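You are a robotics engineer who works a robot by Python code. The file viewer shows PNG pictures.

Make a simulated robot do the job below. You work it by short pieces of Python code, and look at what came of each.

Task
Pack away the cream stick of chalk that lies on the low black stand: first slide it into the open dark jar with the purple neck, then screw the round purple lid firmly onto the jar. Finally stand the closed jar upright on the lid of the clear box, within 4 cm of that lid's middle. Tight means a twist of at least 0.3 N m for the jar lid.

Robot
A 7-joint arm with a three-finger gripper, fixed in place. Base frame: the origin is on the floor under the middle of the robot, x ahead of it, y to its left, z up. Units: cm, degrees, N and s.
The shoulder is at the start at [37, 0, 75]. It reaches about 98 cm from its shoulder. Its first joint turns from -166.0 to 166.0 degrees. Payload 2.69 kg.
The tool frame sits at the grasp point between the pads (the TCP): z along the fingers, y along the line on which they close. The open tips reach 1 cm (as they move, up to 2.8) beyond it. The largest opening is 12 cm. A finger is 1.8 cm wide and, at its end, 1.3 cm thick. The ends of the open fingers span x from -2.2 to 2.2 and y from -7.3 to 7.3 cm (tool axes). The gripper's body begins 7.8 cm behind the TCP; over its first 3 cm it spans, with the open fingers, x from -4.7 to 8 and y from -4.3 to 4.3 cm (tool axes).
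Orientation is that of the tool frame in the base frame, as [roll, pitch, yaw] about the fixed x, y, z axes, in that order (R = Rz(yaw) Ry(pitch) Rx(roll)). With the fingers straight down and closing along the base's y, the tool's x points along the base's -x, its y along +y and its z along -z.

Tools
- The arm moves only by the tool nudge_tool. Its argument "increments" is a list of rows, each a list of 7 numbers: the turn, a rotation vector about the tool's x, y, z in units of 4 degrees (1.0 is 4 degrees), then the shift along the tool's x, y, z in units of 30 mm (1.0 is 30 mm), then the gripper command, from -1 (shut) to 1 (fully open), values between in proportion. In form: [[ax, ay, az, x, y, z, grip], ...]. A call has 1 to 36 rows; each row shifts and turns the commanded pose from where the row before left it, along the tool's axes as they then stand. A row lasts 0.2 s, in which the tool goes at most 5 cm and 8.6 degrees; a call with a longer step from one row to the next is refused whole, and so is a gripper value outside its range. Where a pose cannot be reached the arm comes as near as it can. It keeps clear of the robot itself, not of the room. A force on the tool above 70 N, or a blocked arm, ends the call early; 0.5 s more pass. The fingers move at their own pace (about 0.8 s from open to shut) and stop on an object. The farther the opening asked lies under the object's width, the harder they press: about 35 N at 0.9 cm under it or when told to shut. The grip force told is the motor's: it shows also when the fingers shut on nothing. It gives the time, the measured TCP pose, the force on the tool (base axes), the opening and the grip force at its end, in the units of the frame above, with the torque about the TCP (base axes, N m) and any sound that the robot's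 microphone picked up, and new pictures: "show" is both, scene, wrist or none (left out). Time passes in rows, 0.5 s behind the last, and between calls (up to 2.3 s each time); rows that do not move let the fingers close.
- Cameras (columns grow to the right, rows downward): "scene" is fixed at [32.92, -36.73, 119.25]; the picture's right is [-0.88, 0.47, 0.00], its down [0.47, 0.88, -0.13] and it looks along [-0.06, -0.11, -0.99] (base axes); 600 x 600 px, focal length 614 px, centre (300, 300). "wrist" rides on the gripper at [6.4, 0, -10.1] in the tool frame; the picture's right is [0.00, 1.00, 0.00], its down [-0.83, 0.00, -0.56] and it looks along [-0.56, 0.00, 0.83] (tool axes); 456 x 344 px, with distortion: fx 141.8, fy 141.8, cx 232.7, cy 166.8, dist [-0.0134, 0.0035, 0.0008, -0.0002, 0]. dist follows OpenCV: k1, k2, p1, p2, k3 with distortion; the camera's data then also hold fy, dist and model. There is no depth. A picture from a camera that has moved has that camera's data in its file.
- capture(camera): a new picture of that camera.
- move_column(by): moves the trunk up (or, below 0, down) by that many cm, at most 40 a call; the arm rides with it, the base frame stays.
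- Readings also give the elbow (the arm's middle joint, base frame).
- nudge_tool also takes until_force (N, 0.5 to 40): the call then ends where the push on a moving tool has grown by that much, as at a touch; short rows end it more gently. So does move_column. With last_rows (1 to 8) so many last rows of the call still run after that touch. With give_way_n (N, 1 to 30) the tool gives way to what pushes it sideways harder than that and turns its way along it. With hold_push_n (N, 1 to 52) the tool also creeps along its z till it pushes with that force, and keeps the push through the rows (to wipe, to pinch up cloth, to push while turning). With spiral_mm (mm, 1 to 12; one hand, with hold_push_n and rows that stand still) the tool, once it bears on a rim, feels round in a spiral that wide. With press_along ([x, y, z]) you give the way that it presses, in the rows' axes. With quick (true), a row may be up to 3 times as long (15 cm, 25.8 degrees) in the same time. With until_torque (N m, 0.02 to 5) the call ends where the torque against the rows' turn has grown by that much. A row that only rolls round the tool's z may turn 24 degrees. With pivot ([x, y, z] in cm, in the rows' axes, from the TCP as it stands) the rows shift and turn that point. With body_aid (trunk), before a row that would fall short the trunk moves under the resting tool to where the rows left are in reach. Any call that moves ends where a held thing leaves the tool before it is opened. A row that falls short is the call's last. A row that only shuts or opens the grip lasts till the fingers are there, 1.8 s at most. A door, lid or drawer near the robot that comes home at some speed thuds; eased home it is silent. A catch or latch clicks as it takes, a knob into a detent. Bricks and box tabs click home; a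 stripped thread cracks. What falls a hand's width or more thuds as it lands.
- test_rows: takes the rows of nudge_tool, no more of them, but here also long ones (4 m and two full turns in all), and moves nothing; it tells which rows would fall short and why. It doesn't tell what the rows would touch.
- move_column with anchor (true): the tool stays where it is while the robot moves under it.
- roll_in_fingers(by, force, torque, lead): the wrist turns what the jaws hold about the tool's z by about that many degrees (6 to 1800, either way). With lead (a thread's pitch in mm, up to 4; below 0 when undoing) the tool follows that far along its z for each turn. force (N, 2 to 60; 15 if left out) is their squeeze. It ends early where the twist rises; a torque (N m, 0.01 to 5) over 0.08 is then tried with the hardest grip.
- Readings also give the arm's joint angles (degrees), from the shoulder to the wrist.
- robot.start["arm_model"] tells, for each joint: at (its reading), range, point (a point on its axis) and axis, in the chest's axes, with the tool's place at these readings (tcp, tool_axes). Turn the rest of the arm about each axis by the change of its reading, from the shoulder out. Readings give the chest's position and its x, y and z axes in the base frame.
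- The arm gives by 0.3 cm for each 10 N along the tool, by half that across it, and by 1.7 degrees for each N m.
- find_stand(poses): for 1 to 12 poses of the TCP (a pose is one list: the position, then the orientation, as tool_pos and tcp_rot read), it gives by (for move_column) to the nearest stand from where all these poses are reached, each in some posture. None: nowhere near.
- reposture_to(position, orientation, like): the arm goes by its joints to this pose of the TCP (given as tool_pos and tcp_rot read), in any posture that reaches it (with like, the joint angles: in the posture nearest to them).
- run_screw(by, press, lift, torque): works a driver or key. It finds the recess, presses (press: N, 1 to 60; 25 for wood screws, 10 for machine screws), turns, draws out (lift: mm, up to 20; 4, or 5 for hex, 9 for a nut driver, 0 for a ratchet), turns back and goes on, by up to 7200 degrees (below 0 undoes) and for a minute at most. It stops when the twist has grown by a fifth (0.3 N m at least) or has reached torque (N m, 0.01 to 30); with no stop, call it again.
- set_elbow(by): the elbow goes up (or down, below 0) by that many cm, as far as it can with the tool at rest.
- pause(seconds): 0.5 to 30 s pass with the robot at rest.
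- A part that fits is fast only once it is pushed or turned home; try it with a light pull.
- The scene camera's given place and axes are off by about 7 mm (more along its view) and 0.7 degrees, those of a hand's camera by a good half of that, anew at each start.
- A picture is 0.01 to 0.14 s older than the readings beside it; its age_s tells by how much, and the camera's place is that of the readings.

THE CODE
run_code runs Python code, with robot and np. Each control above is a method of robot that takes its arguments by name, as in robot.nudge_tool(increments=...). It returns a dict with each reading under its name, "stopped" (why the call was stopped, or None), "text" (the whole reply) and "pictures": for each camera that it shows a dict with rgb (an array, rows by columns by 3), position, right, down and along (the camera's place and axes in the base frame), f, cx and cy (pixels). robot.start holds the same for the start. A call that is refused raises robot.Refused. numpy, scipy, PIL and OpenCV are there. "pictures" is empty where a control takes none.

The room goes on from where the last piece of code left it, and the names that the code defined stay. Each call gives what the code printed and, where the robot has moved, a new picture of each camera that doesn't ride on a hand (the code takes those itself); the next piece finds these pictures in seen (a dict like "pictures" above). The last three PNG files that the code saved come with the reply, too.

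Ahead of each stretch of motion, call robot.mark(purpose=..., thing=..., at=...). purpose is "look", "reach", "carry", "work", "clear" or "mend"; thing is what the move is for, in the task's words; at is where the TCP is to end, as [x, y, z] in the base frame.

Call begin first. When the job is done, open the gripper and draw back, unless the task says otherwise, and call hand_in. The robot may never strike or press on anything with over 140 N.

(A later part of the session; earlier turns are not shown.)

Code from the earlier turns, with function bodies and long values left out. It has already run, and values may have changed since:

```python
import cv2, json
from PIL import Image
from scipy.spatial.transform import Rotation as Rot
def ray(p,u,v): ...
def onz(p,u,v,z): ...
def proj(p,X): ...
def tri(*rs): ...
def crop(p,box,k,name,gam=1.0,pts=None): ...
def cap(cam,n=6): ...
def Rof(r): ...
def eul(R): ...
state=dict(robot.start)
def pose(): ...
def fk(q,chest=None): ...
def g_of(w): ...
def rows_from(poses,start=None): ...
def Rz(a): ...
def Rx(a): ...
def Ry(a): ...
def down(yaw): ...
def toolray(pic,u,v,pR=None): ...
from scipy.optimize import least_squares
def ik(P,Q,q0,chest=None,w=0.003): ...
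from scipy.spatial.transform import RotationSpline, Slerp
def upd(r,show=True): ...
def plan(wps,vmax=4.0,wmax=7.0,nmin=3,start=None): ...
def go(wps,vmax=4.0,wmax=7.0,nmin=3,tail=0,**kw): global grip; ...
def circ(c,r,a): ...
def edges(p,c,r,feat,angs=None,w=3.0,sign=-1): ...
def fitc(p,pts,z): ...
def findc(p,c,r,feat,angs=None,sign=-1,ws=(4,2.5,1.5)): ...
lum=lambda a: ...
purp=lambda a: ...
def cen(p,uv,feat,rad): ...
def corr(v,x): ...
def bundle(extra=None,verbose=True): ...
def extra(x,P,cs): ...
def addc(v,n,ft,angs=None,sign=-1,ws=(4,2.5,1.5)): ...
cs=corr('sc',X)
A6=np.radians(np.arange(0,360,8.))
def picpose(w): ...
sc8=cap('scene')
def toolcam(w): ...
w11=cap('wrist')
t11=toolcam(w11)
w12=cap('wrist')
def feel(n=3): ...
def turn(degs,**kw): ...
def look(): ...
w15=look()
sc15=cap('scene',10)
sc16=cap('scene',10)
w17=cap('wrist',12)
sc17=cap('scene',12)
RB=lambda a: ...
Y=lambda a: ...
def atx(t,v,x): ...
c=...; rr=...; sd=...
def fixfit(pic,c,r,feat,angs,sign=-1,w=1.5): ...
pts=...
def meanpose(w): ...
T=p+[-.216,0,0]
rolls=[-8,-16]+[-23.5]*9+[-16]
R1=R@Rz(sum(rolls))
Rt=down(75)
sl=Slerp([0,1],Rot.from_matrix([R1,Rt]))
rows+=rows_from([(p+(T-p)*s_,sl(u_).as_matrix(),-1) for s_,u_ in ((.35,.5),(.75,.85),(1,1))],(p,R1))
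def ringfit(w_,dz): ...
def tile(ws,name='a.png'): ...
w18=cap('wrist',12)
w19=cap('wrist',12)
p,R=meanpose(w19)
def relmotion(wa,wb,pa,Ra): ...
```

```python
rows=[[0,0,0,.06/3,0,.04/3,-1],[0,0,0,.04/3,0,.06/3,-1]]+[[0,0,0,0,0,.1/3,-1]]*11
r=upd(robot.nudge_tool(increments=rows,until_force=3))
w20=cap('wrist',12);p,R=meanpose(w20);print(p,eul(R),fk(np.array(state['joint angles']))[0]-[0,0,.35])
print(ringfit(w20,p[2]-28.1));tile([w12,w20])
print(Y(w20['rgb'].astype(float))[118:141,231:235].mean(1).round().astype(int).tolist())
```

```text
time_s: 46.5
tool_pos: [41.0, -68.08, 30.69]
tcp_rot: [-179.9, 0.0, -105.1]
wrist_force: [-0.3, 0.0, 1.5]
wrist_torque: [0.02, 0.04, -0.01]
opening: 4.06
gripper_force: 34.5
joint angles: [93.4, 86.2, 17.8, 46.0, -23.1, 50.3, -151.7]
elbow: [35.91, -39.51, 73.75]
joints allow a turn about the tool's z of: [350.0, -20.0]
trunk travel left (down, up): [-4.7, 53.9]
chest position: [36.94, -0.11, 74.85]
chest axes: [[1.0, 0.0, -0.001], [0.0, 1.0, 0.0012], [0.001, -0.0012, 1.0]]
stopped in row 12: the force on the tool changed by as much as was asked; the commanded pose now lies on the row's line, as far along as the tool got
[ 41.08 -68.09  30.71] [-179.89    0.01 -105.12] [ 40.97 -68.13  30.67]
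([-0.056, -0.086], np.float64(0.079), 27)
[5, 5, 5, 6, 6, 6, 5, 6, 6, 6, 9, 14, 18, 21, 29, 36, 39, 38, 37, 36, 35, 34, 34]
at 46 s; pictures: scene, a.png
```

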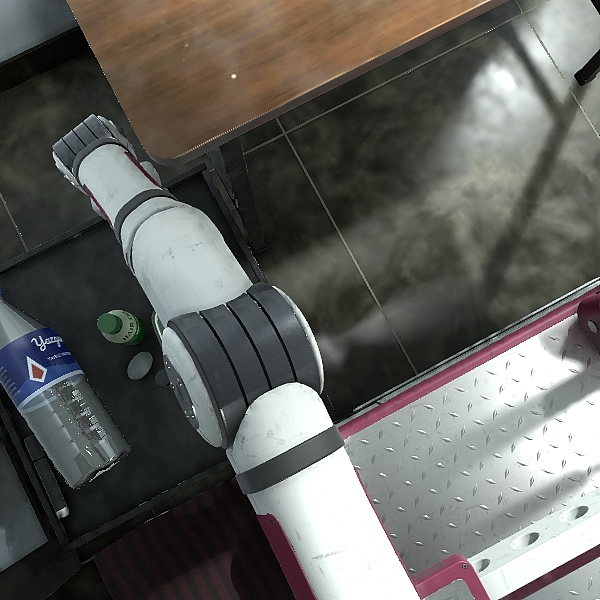

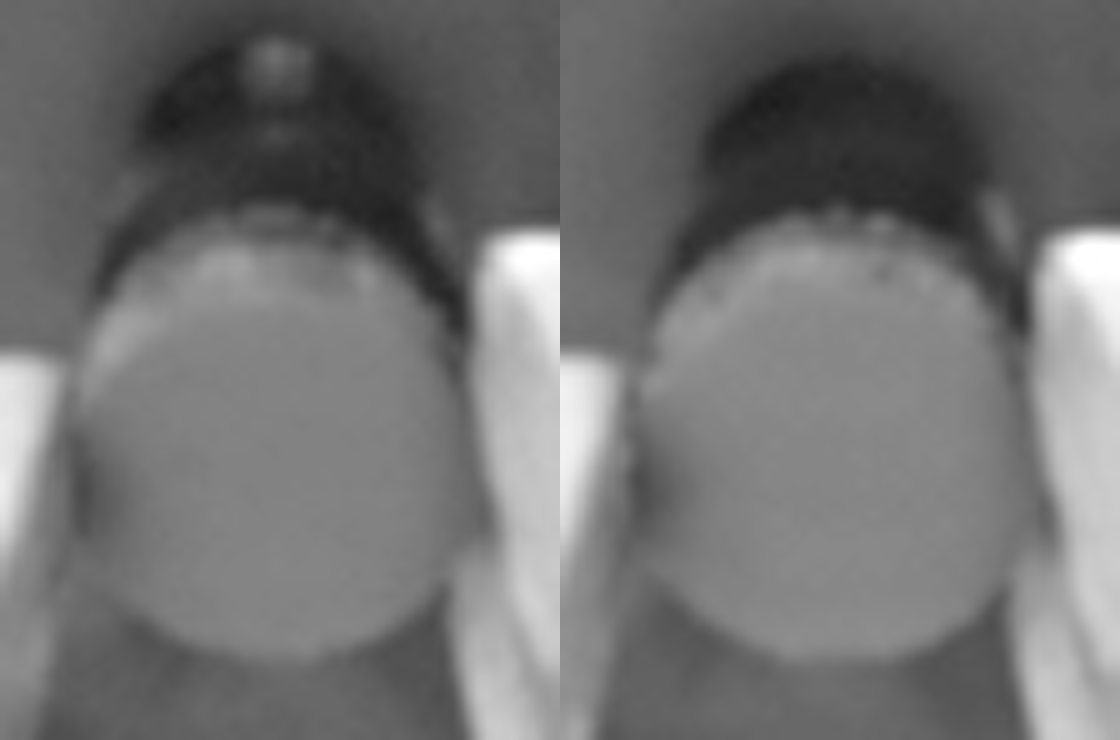

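```python
robot.mark(purpose='work',thing='round purple lid',at=[41.05,-68.1,30.3])
r=turn([0,5,10]+[15]*10+[10,5],hold_push_n=12,until_torque=.25)
def chk():
    w_=cap('wrist',8);p,R=meanpose(w_);print(p,eul(R),fk(np.array(state['joint angles']))[0]-[0,0,.35])
    s_=cap('scene',8);print('base',fixfit(s_,[41.23,-68.0,19.9],2.16,Y,np.arange(50,165,4.),1))
    crop(s_,(120,187,194,251),14,'b.png',0.45,list(proj(cs,circ([41.23,-68.0,19.9],2.16,A6))))
    print(Y(w_['rgb'].astype(float))[118:141,231:235].mean(1).round().astype(int).tolist())
    tile([w20,w_]);return w_,s_
w21,sc21=chk()
```

```text
time_s: 50.0
tool_pos: [41.06, -68.21, 30.34]
tcp_rot: [179.8, -0.3, 75.2]
wrist_force: [-0.2, 0.0, 11.7]
wrist_torque: [0.2, -0.01, 0.04]
opening: 4.06
gripper_force: 34.8
joint angles: [81.9, 86.6, -13.0, 44.4, 17.4, 50.5, 10.8]
elbow: [41.48, -38.94, 73.42]
joints allow a turn about the tool's z of: [170.0, -200.0]
trunk travel left (down, up): [-4.7, 53.9]
chest position: [36.93, -0.08, 74.86]
chest axes: [[1.0, 0.0, -0.0008], [0.0, 1.0, 0.0008], [0.0008, -0.0008, 1.0]]
[ 41.   -68.18  30.47] [179.67  -0.22  75.27] [ 40.99 -68.25  30.41]
base ([41.322, -68.223, 19.9], np.float64(0.031), 29)
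[4, 4, 4, 4, 4, 3, 3, 3, 3, 3, 3, 9, 14, 13, 14, 17, 18, 18, 24, 33, 37, 37, 37]
at 50 s; pictures: scene, b.png, a.png
```

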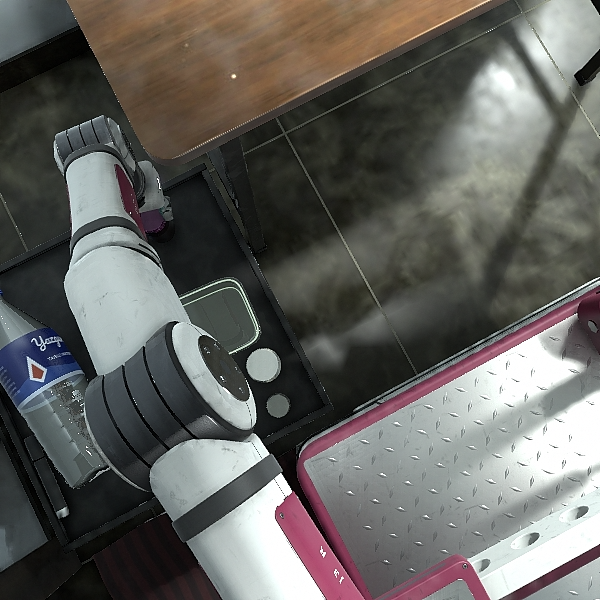

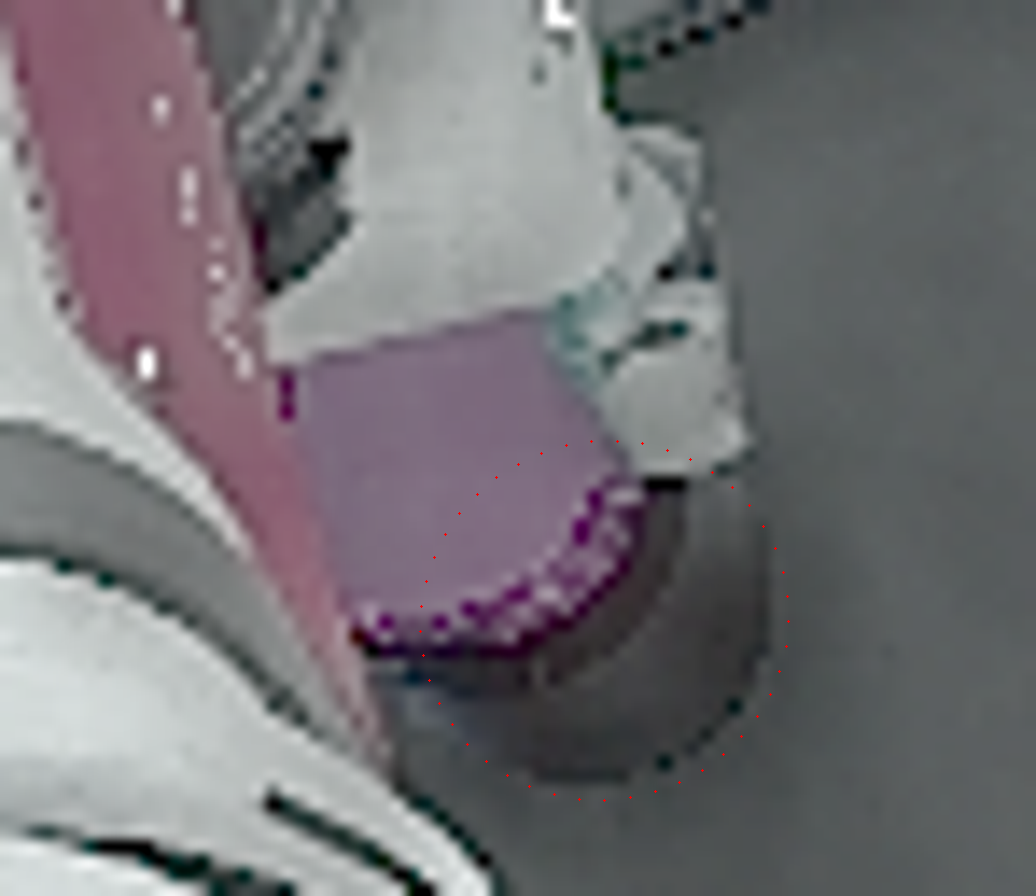

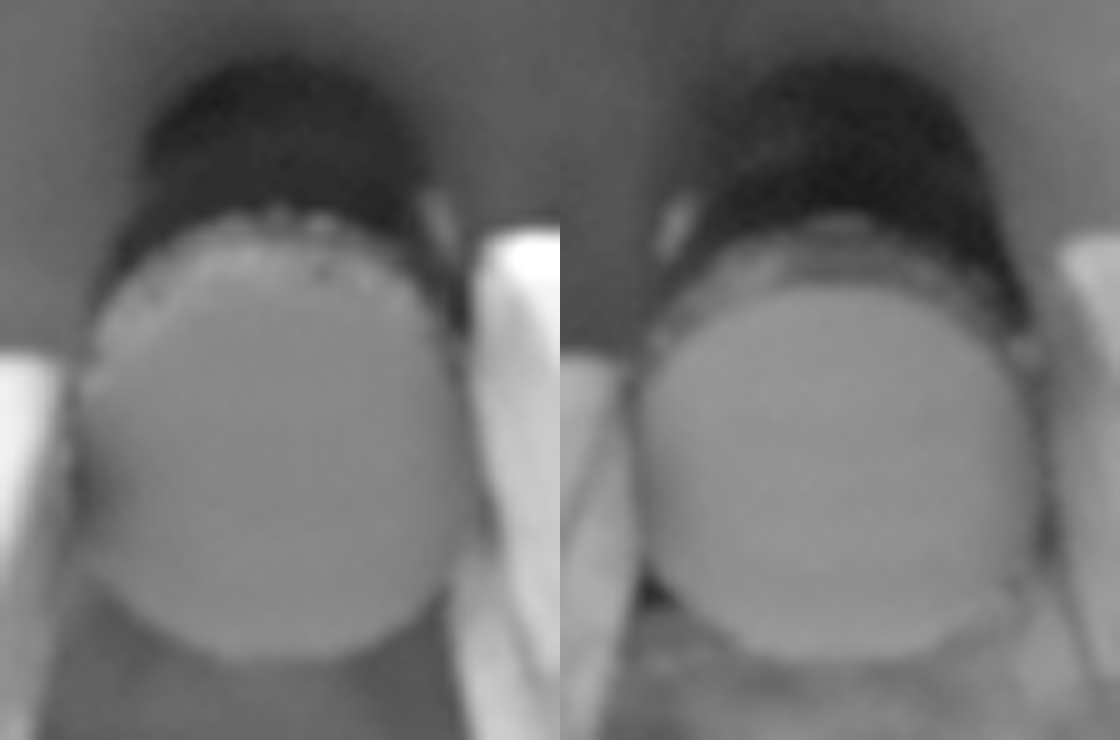

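```python
r=turn([0,0,4,8]+[10]*13+[6,2],hold_push_n=30,until_torque=.35)
w22,sc22=chk()
```

```text
time_s: 54.0
tool_pos: [41.05, -68.58, 30.46]
tcp_rot: [-179.9, -0.7, -74.4]
wrist_force: [-0.9, 0.5, 29.3]
wrist_torque: [0.07, 0.07, 0.14]
opening: 4.06
gripper_force: 34.8
joint angles: [74.5, 90.2, -34.7, 44.0, 44.6, 54.4, 150.5]
elbow: [45.29, -38.67, 71.84]
joints allow a turn about the tool's z of: [20.0, -350.0]
trunk travel left (down, up): [-4.7, 53.9]
chest position: [36.91, -0.03, 74.88]
chest axes: [[1.0, 0.0, -0.0006], [0.0, 1.0, 0.0001], [0.0006, -0.0001, 1.0]]
[ 41.08 -68.52  30.42] [-179.96   -0.64  -74.27] [ 41.03 -68.55  30.22]
base ([41.103, -67.73, 19.9], np.float64(0.104), 18)
[4, 5, 7, 8, 8, 8, 9, 9, 9, 9, 10, 16, 23, 26, 29, 33, 35, 36, 37, 39, 38, 37, 37]
at 54 s; pictures: scene, b.png, a.png
```

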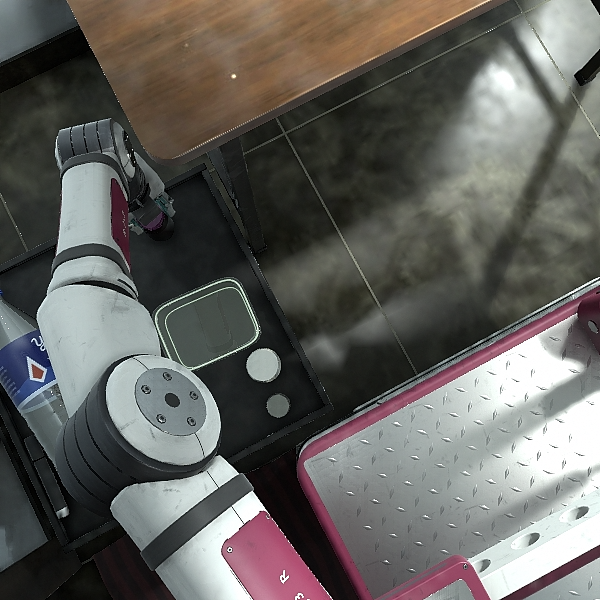

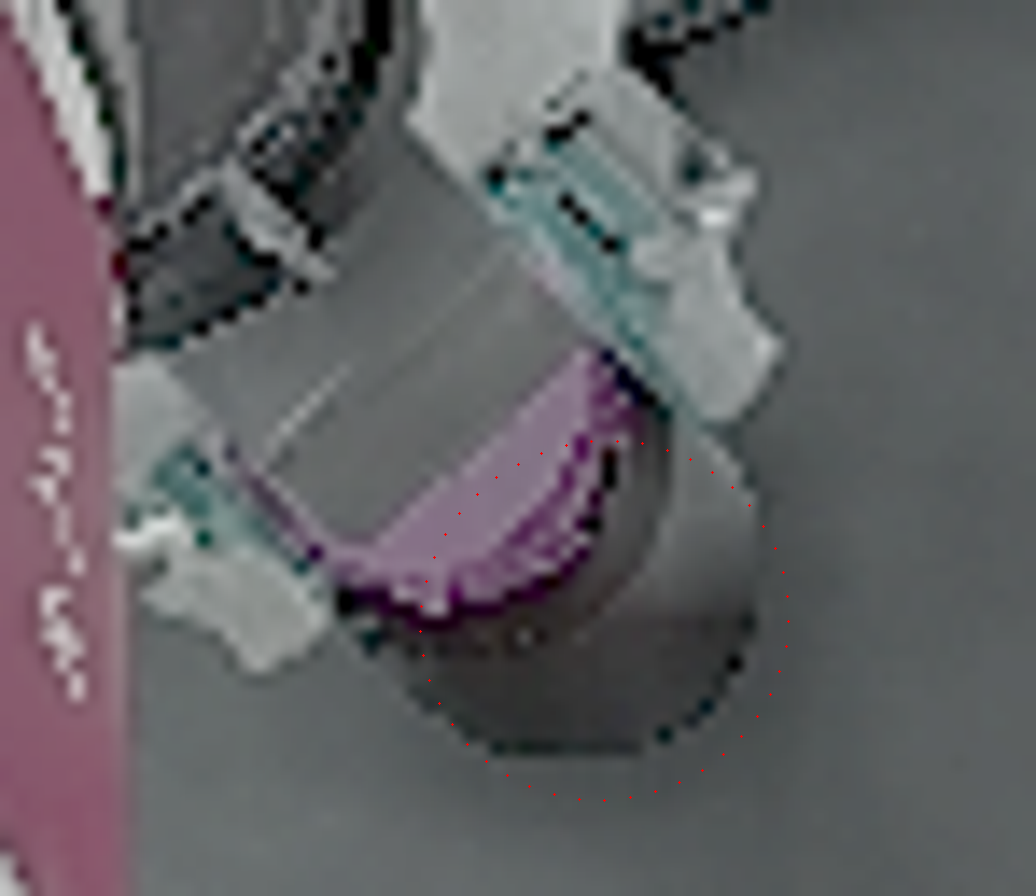

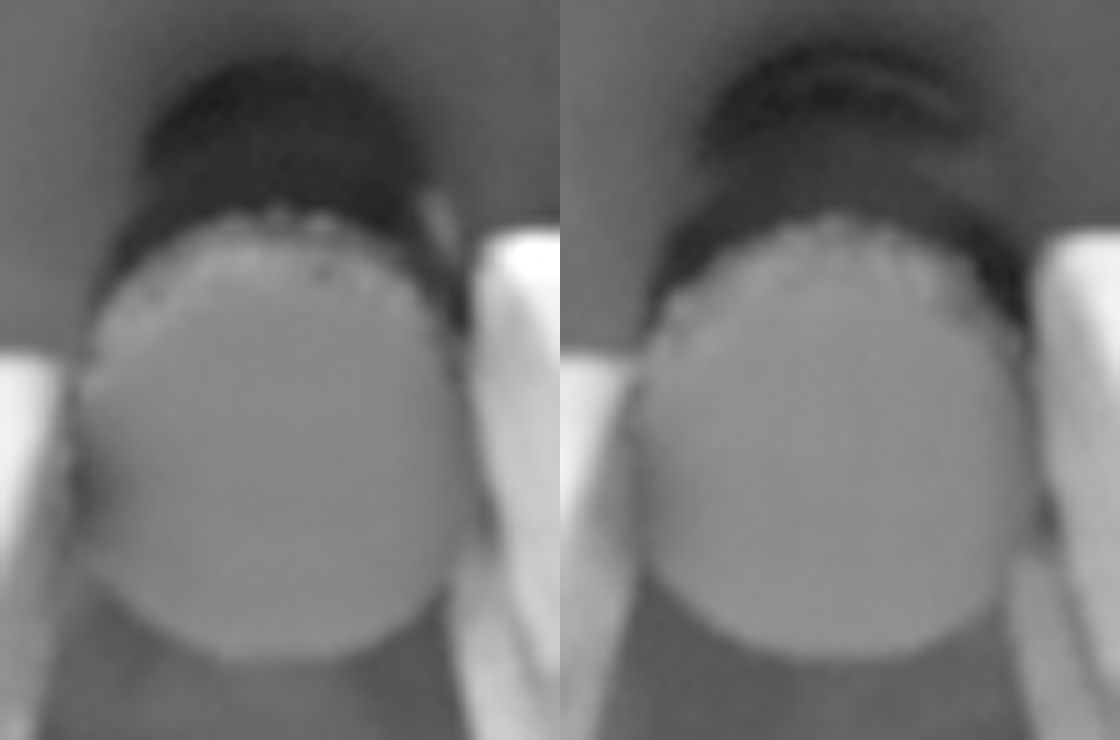

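```python
for _ in range(4):
    r=upd(robot.pause(seconds=.5),False);print(r['mean force'],r['wrist_torque'],r['tool_pos'],r['tcp_rot'])
crop(w22,(0,0,456,344),3,'a.png',0.55)
crop(sc22,(100,140,350,420),5,'b.png',0.5)
```

```text
[-0.41, -0.42, 29.94] [0.05, 0.07, 0.05] [41.06, -68.58, 30.45] [-180.0, -0.8, -74.6]
[-0.35, -0.08, 29.06] [0.05, 0.06, 0.0] [41.06, -68.58, 30.45] [-179.9, -0.8, -74.7]
[0.05, 0.16, 29.65] [0.0, 0.09, 0.01] [41.06, -68.58, 30.45] [-179.9, -0.9, -74.7]
[-0.19, -0.19, 29.54] [0.03, 0.03, -0.05] [41.06, -68.58, 30.45] [-179.9, -0.9, -74.7]
at 56 s; pictures: scene, a.png, b.png
```

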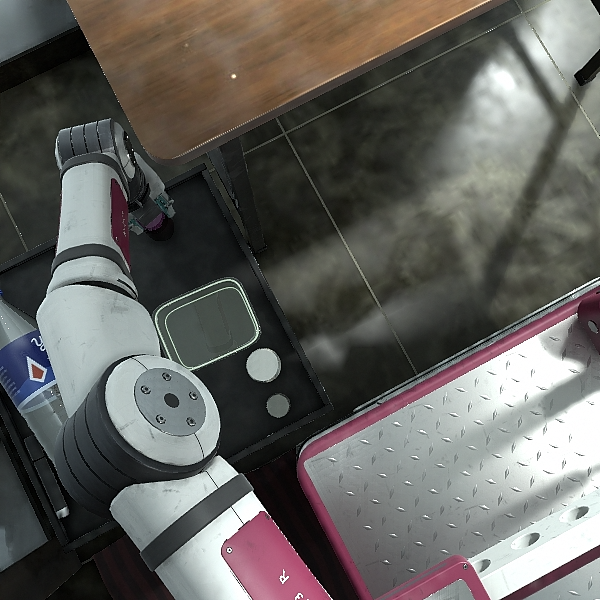

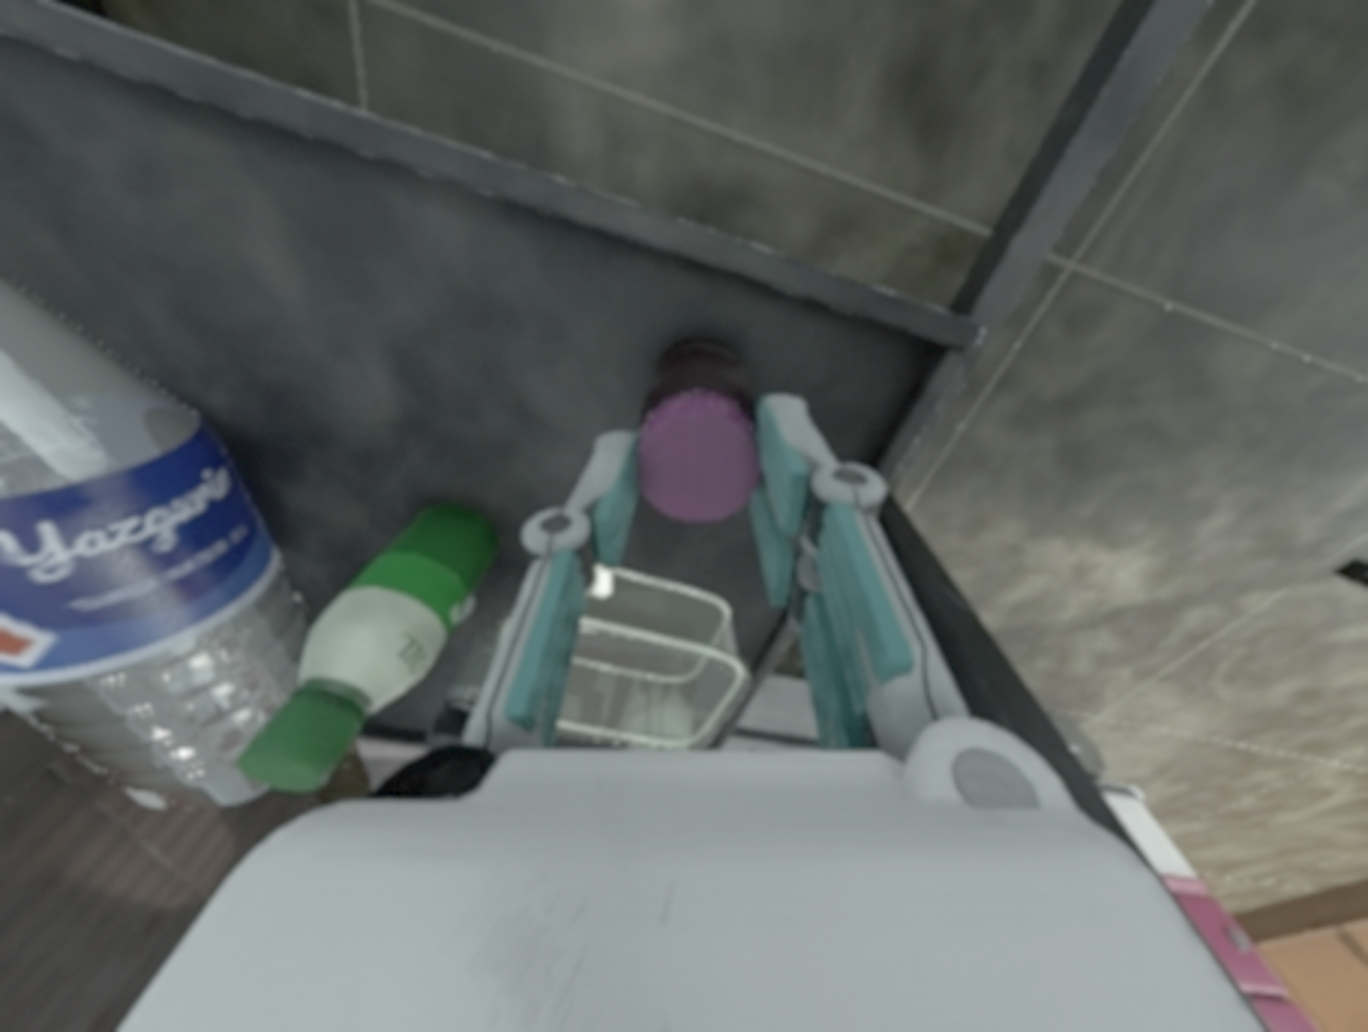

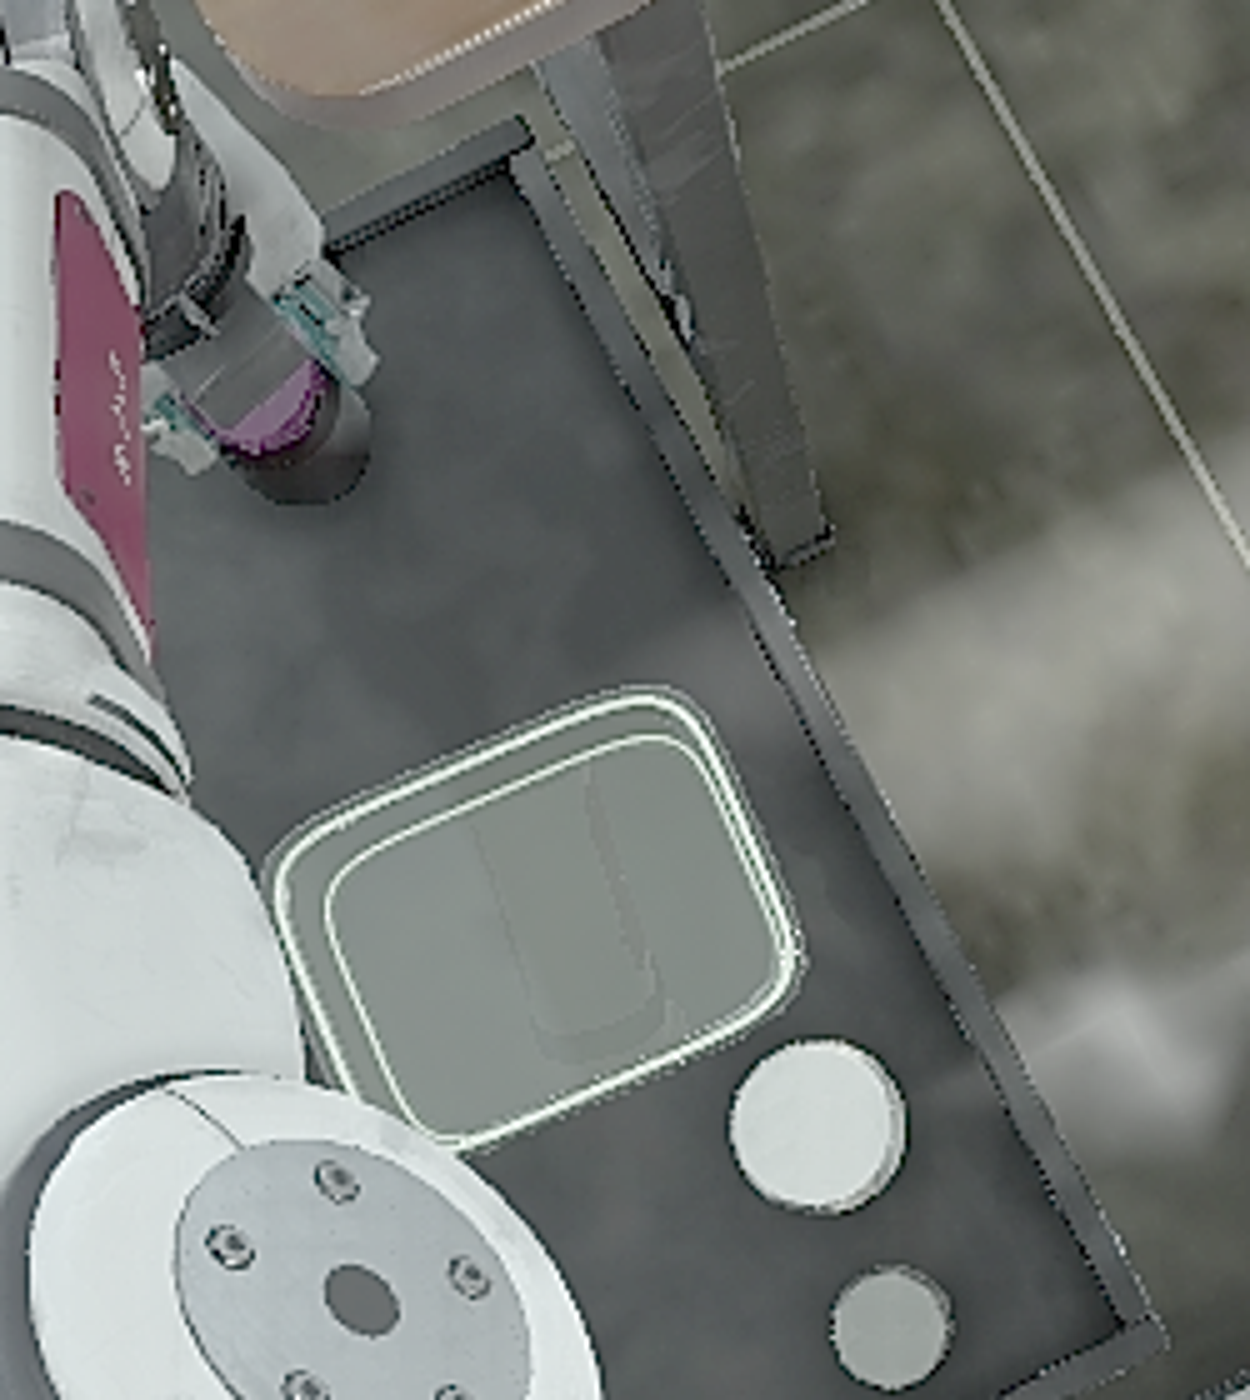

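```python
r=turn([0,0,0,1.5]+[2.5]*6,hold_push_n=50,until_torque=.42)
w23,sc23=chk()
```

```text
time_s: 59.6
tool_pos: [41.21, -68.84, 29.92]
tcp_rot: [-179.9, -0.8, -90.4]
wrist_force: [0.9, 3.0, 48.6]
wrist_torque: [0.06, 0.01, 0.2]
opening: 4.02
gripper_force: 34.4
joint angles: [74.3, 91.8, -36.9, 41.8, 46.5, 55.5, 167.2]
elbow: [45.53, -38.46, 70.81]
joints allow a turn about the tool's z of: [0.0, -360.0]
trunk travel left (down, up): [-4.7, 53.9]
chest position: [37.03, -0.03, 74.88]
chest axes: [[1.0, 0.0, -0.0002], [0.0, 1.0, -0.0006], [0.0002, 0.0006, 1.0]]
[ 41.29 -68.85  29.89] [-179.97   -0.77  -90.41] [ 41.22 -68.81  29.77]
base ([41.061, -67.814, 19.9], np.float64(0.12), 24)
[5, 4, 5, 5, 6, 7, 8, 8, 9, 9, 10, 11, 11, 13, 18, 25, 30, 32, 33, 32, 33, 36, 36]
at 60 s; pictures: scene, b.png, a.png
```

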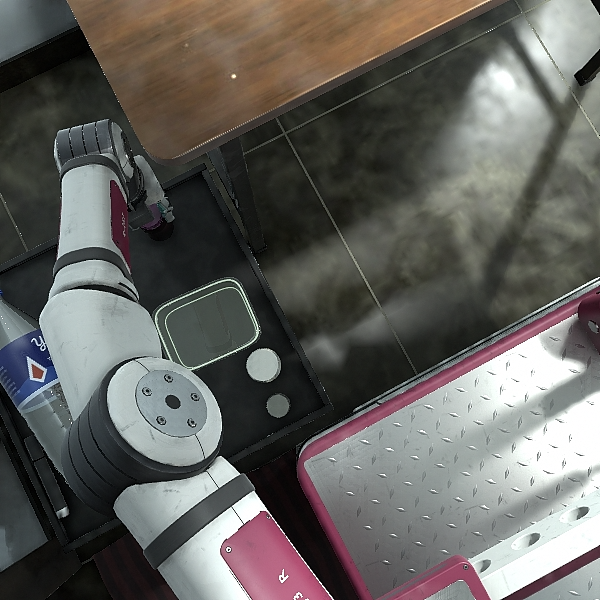

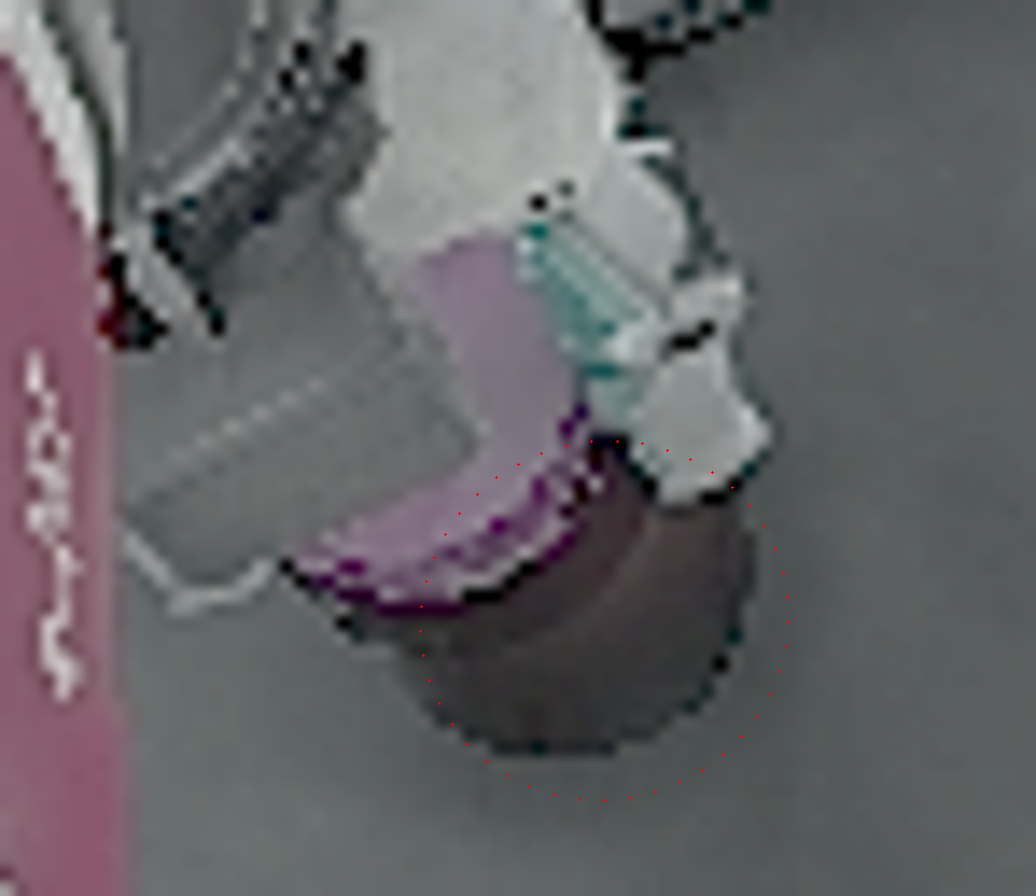

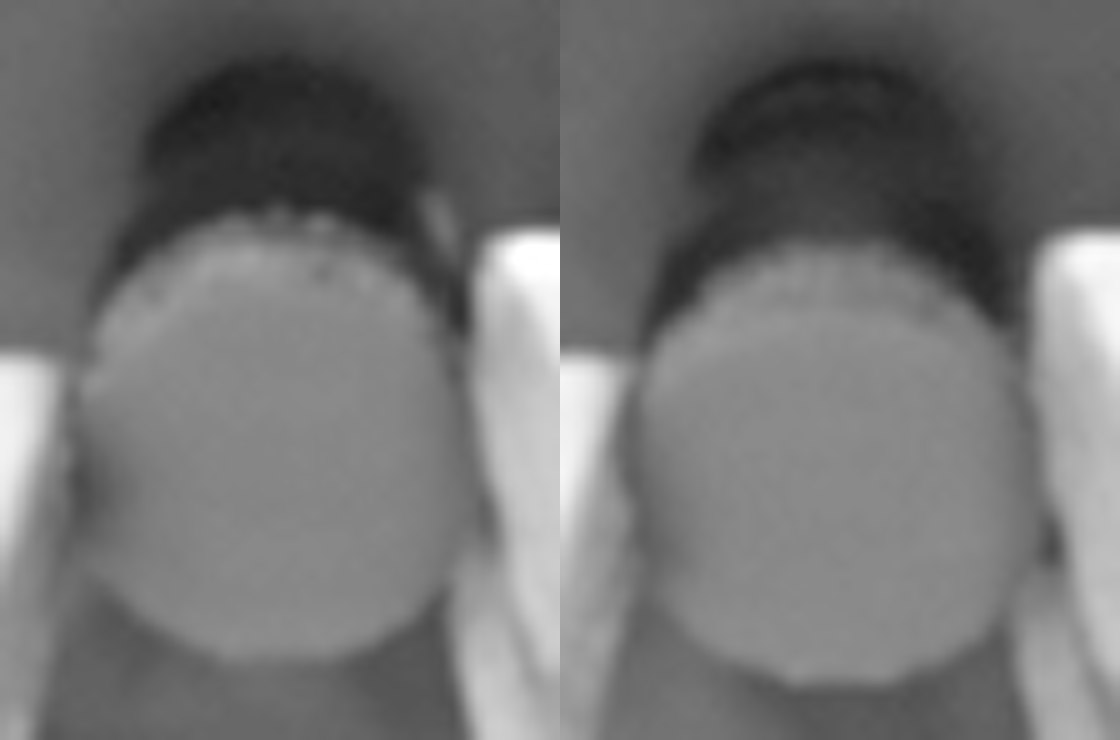

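```python
p,R=pose()
robot.mark(purpose='work',thing='round purple lid',at=[41.25,-68.8,30.35])
r=go([(p+[0,-.42,1.35],R,-1)],vmax=.5)
```

```text
time_s: 60.6
tool_pos: [41.16, -68.87, 29.92]
tcp_rot: [-179.7, -0.5, -91.3]
wrist_force: [1.2, 1.0, 19.6]
wrist_torque: [-0.12, 0.01, 0.02]
opening: 4.02
gripper_force: 33.7
joint angles: [74.6, 91.8, -36.8, 41.3, 46.5, 56.1, 168.2]
elbow: [45.03, -38.5, 70.6]
joints allow a turn about the tool's z of: [0.0, -360.0]
trunk travel left (down, up): [-4.7, 53.9]
chest position: [36.99, -0.04, 74.81]
chest axes: [[1.0, 0.0, -0.0007], [0.0, 1.0, 0.0004], [0.0007, -0.0004, 1.0]]
at 61 s; pictures: scene
```

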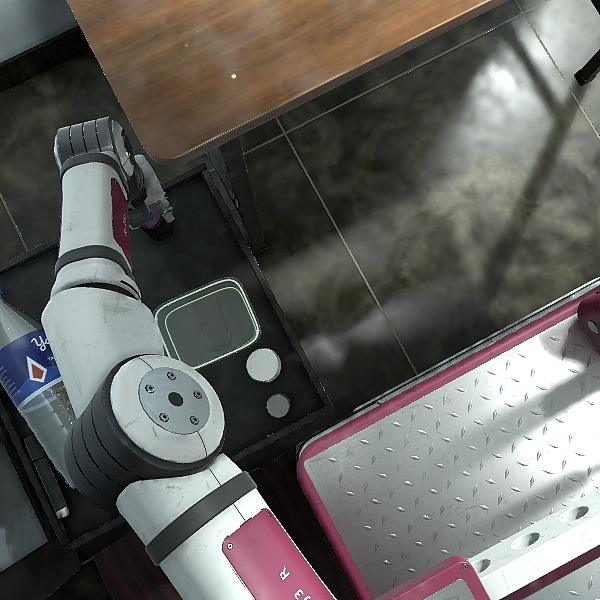

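```python
p,R=pose()
d=R.T@np.array([0,-.26,.88])/3
rows=[[0,0,0,*(d*a),-1] for a in (.4,.4,.2)]+[[0,0,0,0,0,0,g_of(5.6)]]
g=g_of(5.6)
rolls=[-8,-16]+[-23]*8+[-16]
rows+=[[0,0,a/4,0,0,0,g] for a in rolls]
rows[4][5]=-.42/3
R1=R@Rz(sum(rolls));Rt=down(eul(R)[2]+180+238)
sl=Slerp([0,1],Rot.from_matrix([R1,R1@Rz(-14)]))
rows+=rows_from([(p,sl(u_).as_matrix(),g) for u_ in (.58,.88,1)],(p,R1))
print(robot.test_rows(increments=rows)['text'])
r=upd(robot.nudge_tool(increments=rows));grip=g
w24=cap('wrist',10);p,R=meanpose(w24);print(p,eul(R),R[:,2].round(4).tolist(),fk(np.array(state['joint angles']))[0]-[0,0,.35])
t=toolcam(w24)
for z in (1.7,1.9,2.1): print(findc(t,np.array([0,0,z]),2.06,Y,ws=(3,2,1.5))[:3])
tile([w21,w24]);sc24=cap('scene',8);crop(sc24,(120,187,194,251),14,'b.png',0.45)
```

```text
every row is in reach
time_s: 64.8
tool_pos: [41.11, -68.64, 30.11]
tcp_rot: [179.6, 0.1, 146.7]
wrist_force: [-0.4, -0.2, -0.6]
wrist_torque: [-0.01, 0.01, 0.02]
opening: 5.61
gripper_force: 0.0
joint angles: [86.4, 87.6, -0.9, 41.4, 1.4, 51.2, -54.0]
elbow: [39.56, -39.48, 72.71]
joints allow a turn about the tool's z of: [240.0, -130.0]
trunk travel left (down, up): [-4.7, 53.9]
chest position: [37.08, -0.25, 74.84]
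chest axes: [[1.0, 0.0, -0.001], [0.0, 1.0, 0.0013], [0.001, -0.0013, 1.0]]
[ 41.02 -68.71  30.16] [179.64   0.07 146.69] [0.0044, 0.0046, -1.0] [ 41.07 -68.83  30.07]
(array([-0.31, -0.11,  1.7 ]), np.float64(2.0579595551600227), np.float64(0.026632636196542294))
(array([-0.43, -0.11,  1.9 ]), np.float64(2.0943160833360515), np.float64(0.02622481726871326))
(array([-0.01,  0.02,  2.1 ]), np.float64(2.0936280833513736), np.float64(0.06294540416762456))
at 65 s; pictures: scene, a.png, b.png
```

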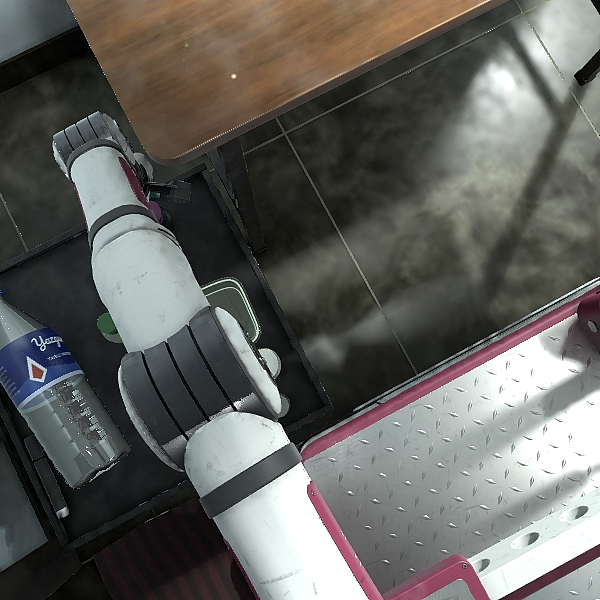

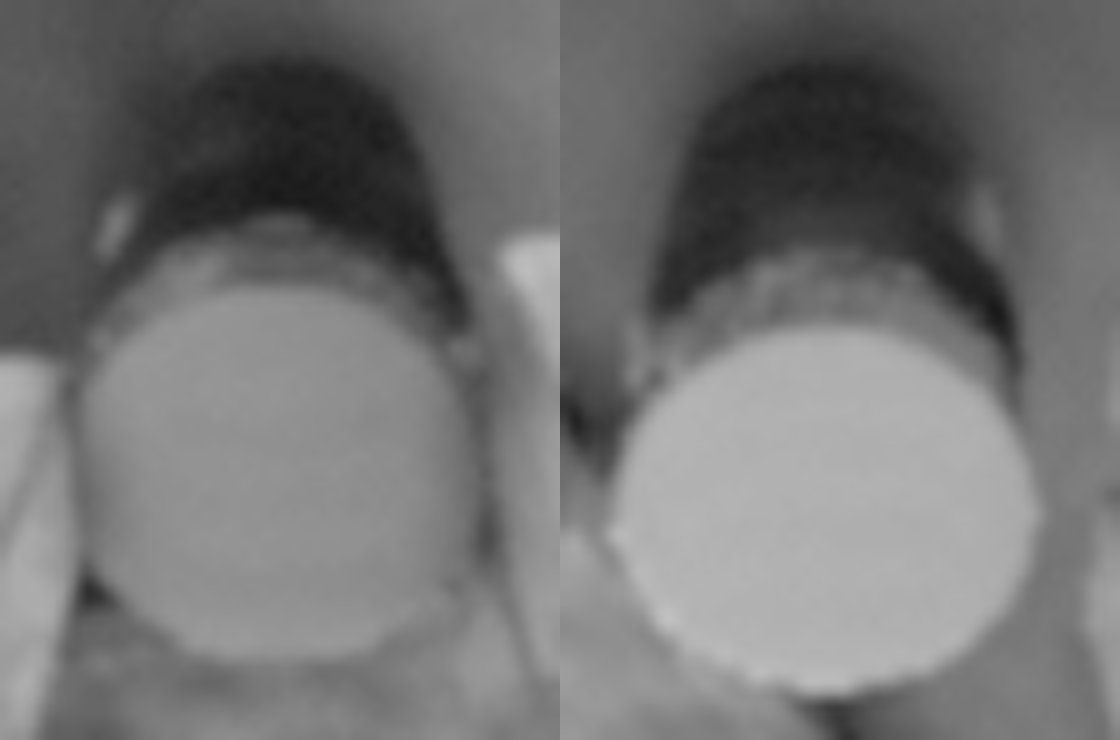

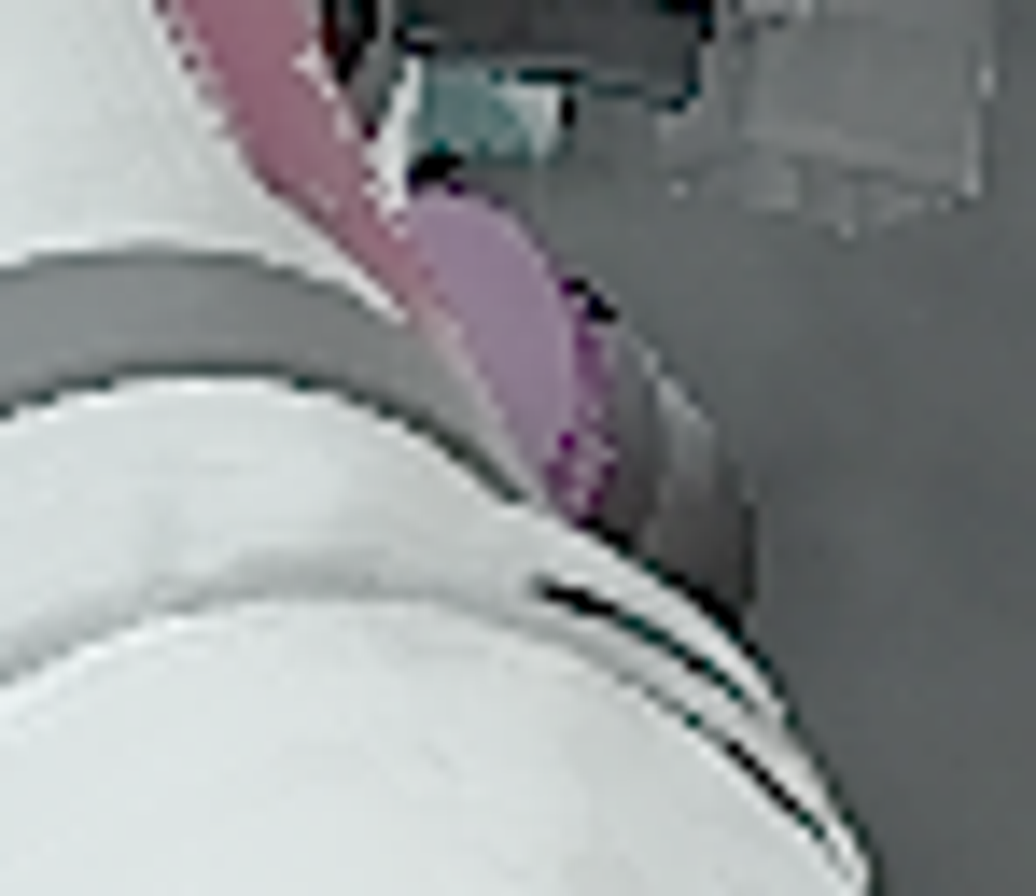

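```python
p,R=meanpose(w24);wv=R.T@np.array([0,.25,0])/4
rows=[[*(wv*a),-.25*a/3,-.11*a/3,-.22*a/3,g_of(w_)] for a,w_ in ((.6,5.2),(.4,4.8))]+[[0,0,0,0,0,0,g_of(4.4)],[0,0,0,0,0,0,g_of(2.3)]]
grip=g_of(2.3)
r=upd(robot.nudge_tool(increments=rows))
w25=cap('wrist',10);p,R=meanpose(w25);print(p,eul(R),R[:,2].round(4).tolist())
def lidfit(w_):
    t=toolcam(w_);c,rr,sd,e=findc(t,np.array([-.1,0,1.9]),2.06,Y,np.r_[np.arange(-55,56,5.),np.arange(125,236,5.)],ws=(3,2,1.5));print('lid',c.round(3).tolist(),round(rr,3),round(sd,3))
lidfit(w21);lidfit(w25);tile([w21,w25])
```

```text
time_s: 66.3
tool_pos: [41.09, -69.14, 30.46]
tcp_rot: [-179.8, -0.3, 146.7]
wrist_force: [0.4, -0.5, 0.1]
mean force: [0.12, -0.17, -0.08]
wrist_torque: [-0.03, 0.0, 0.01]
opening: 4.01
gripper_force: 34.9
joint angles: [86.1, 87.9, -1.2, 39.9, 1.2, 52.1, -53.6]
elbow: [39.41, -39.35, 72.63]
joints allow a turn about the tool's z of: [240.0, -130.0]
trunk travel left (down, up): [-4.7, 53.9]
chest position: [37.08, -0.25, 74.84]
chest axes: [[1.0, 0.0, -0.001], [0.0, 1.0, 0.0013], [0.001, -0.0013, 1.0]]
[ 41.08 -69.17  30.43] [-179.88   -0.22  146.75] [-0.0044, 0.0003, -1.0]
lid [-0.029, -0.005, 1.9] 2.078 0.045
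lid [-0.053, -0.0, 1.9] 2.041 0.035
at 66 s; pictures: scene, a.png
```

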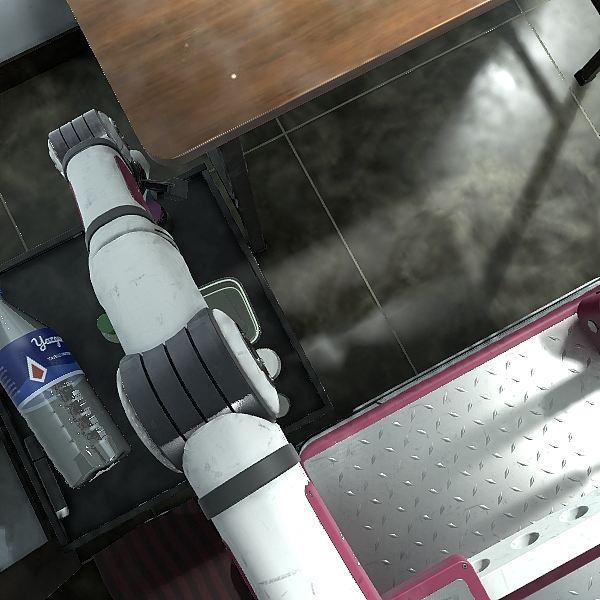

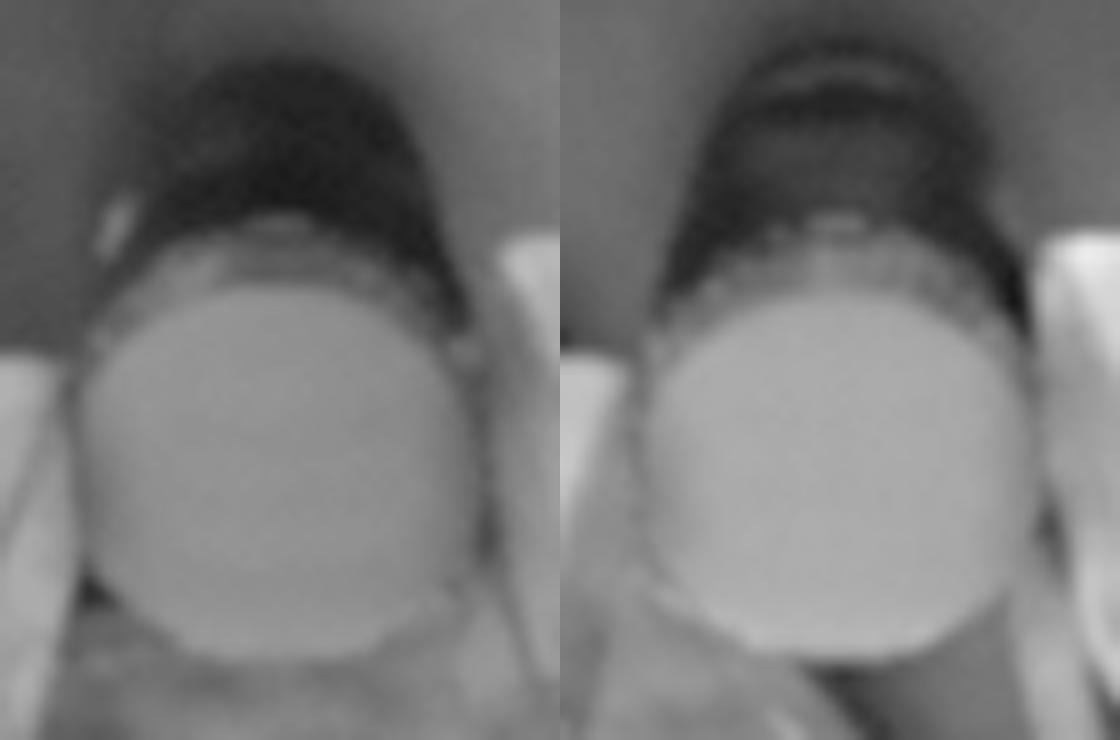

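```python
p,R=pose()
r=go([(p+[-.03,.82,-1.95],R,grip)],vmax=.6)
w26=cap('wrist',8);lidfit(w26)
def turn(degs,**kw):
    rows=[[0,0,a/4,0,0,0,grip] for a in degs]
    t=robot.test_rows(increments=rows)['text']
    if 'every row' not in t: print('TEST',t);return None
    return upd(robot.nudge_tool(increments=rows,**kw))
if r and np.hypot(*r['wrist_force'][:2])<8:
    r=turn([2]+[4]*15,hold_push_n=43,until_torque=.27)
    w27=cap('wrist',8);lidfit(w27);tile([w26,w27])
```

```text
time_s: 67.6
tool_pos: [41.09, -68.95, 30.41]
tcp_rot: [-179.0, 0.5, 146.7]
wrist_force: [-1.4, -2.8, 37.3]
wrist_torque: [-0.11, 0.21, 0.01]
opening: 4.01
gripper_force: 34.4
joint angles: [86.1, 86.8, -1.2, 42.9, 1.2, 49.2, -53.6]
elbow: [39.67, -39.16, 73.29]
joints allow a turn about the tool's z of: [240.0, -130.0]
trunk travel left (down, up): [-4.7, 53.9]
chest position: [37.03, -0.0, 74.75]
chest axes: [[1.0, 0.0, -0.0004], [0.0, 1.0, -0.0001], [0.0004, 0.0001, 1.0]]
lid [-0.046, 0.022, 1.9] 2.033 0.025
time_s: 69.0
tool_pos: [41.14, -68.88, 30.35]
tcp_rot: [-179.3, 0.6, 140.3]
wrist_force: [0.4, -0.3, 5.6]
wrist_torque: [0.04, 0.03, 0.02]
opening: 4.01
gripper_force: 34.9
joint angles: [85.8, 86.7, -2.1, 42.9, 2.7, 49.4, -47.8]
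elbow: [39.7, -39.27, 73.42]
joints allow a turn about the tool's z of: [240.0, -140.0]
trunk travel left (down, up): [-4.7, 53.9]
chest position: [36.95, -0.06, 74.76]
chest axes: [[1.0, 0.0001, -0.0009], [-0.0001, 1.0, 0.0011], [0.0009, -0.0011, 1.0]]
stopped in row 3: the torque grew by the amount asked; the commanded pose is now the measured one
lid [-0.052, 0.028, 1.9] 2.034 0.034
at 69 s; pictures: scene, a.png
```

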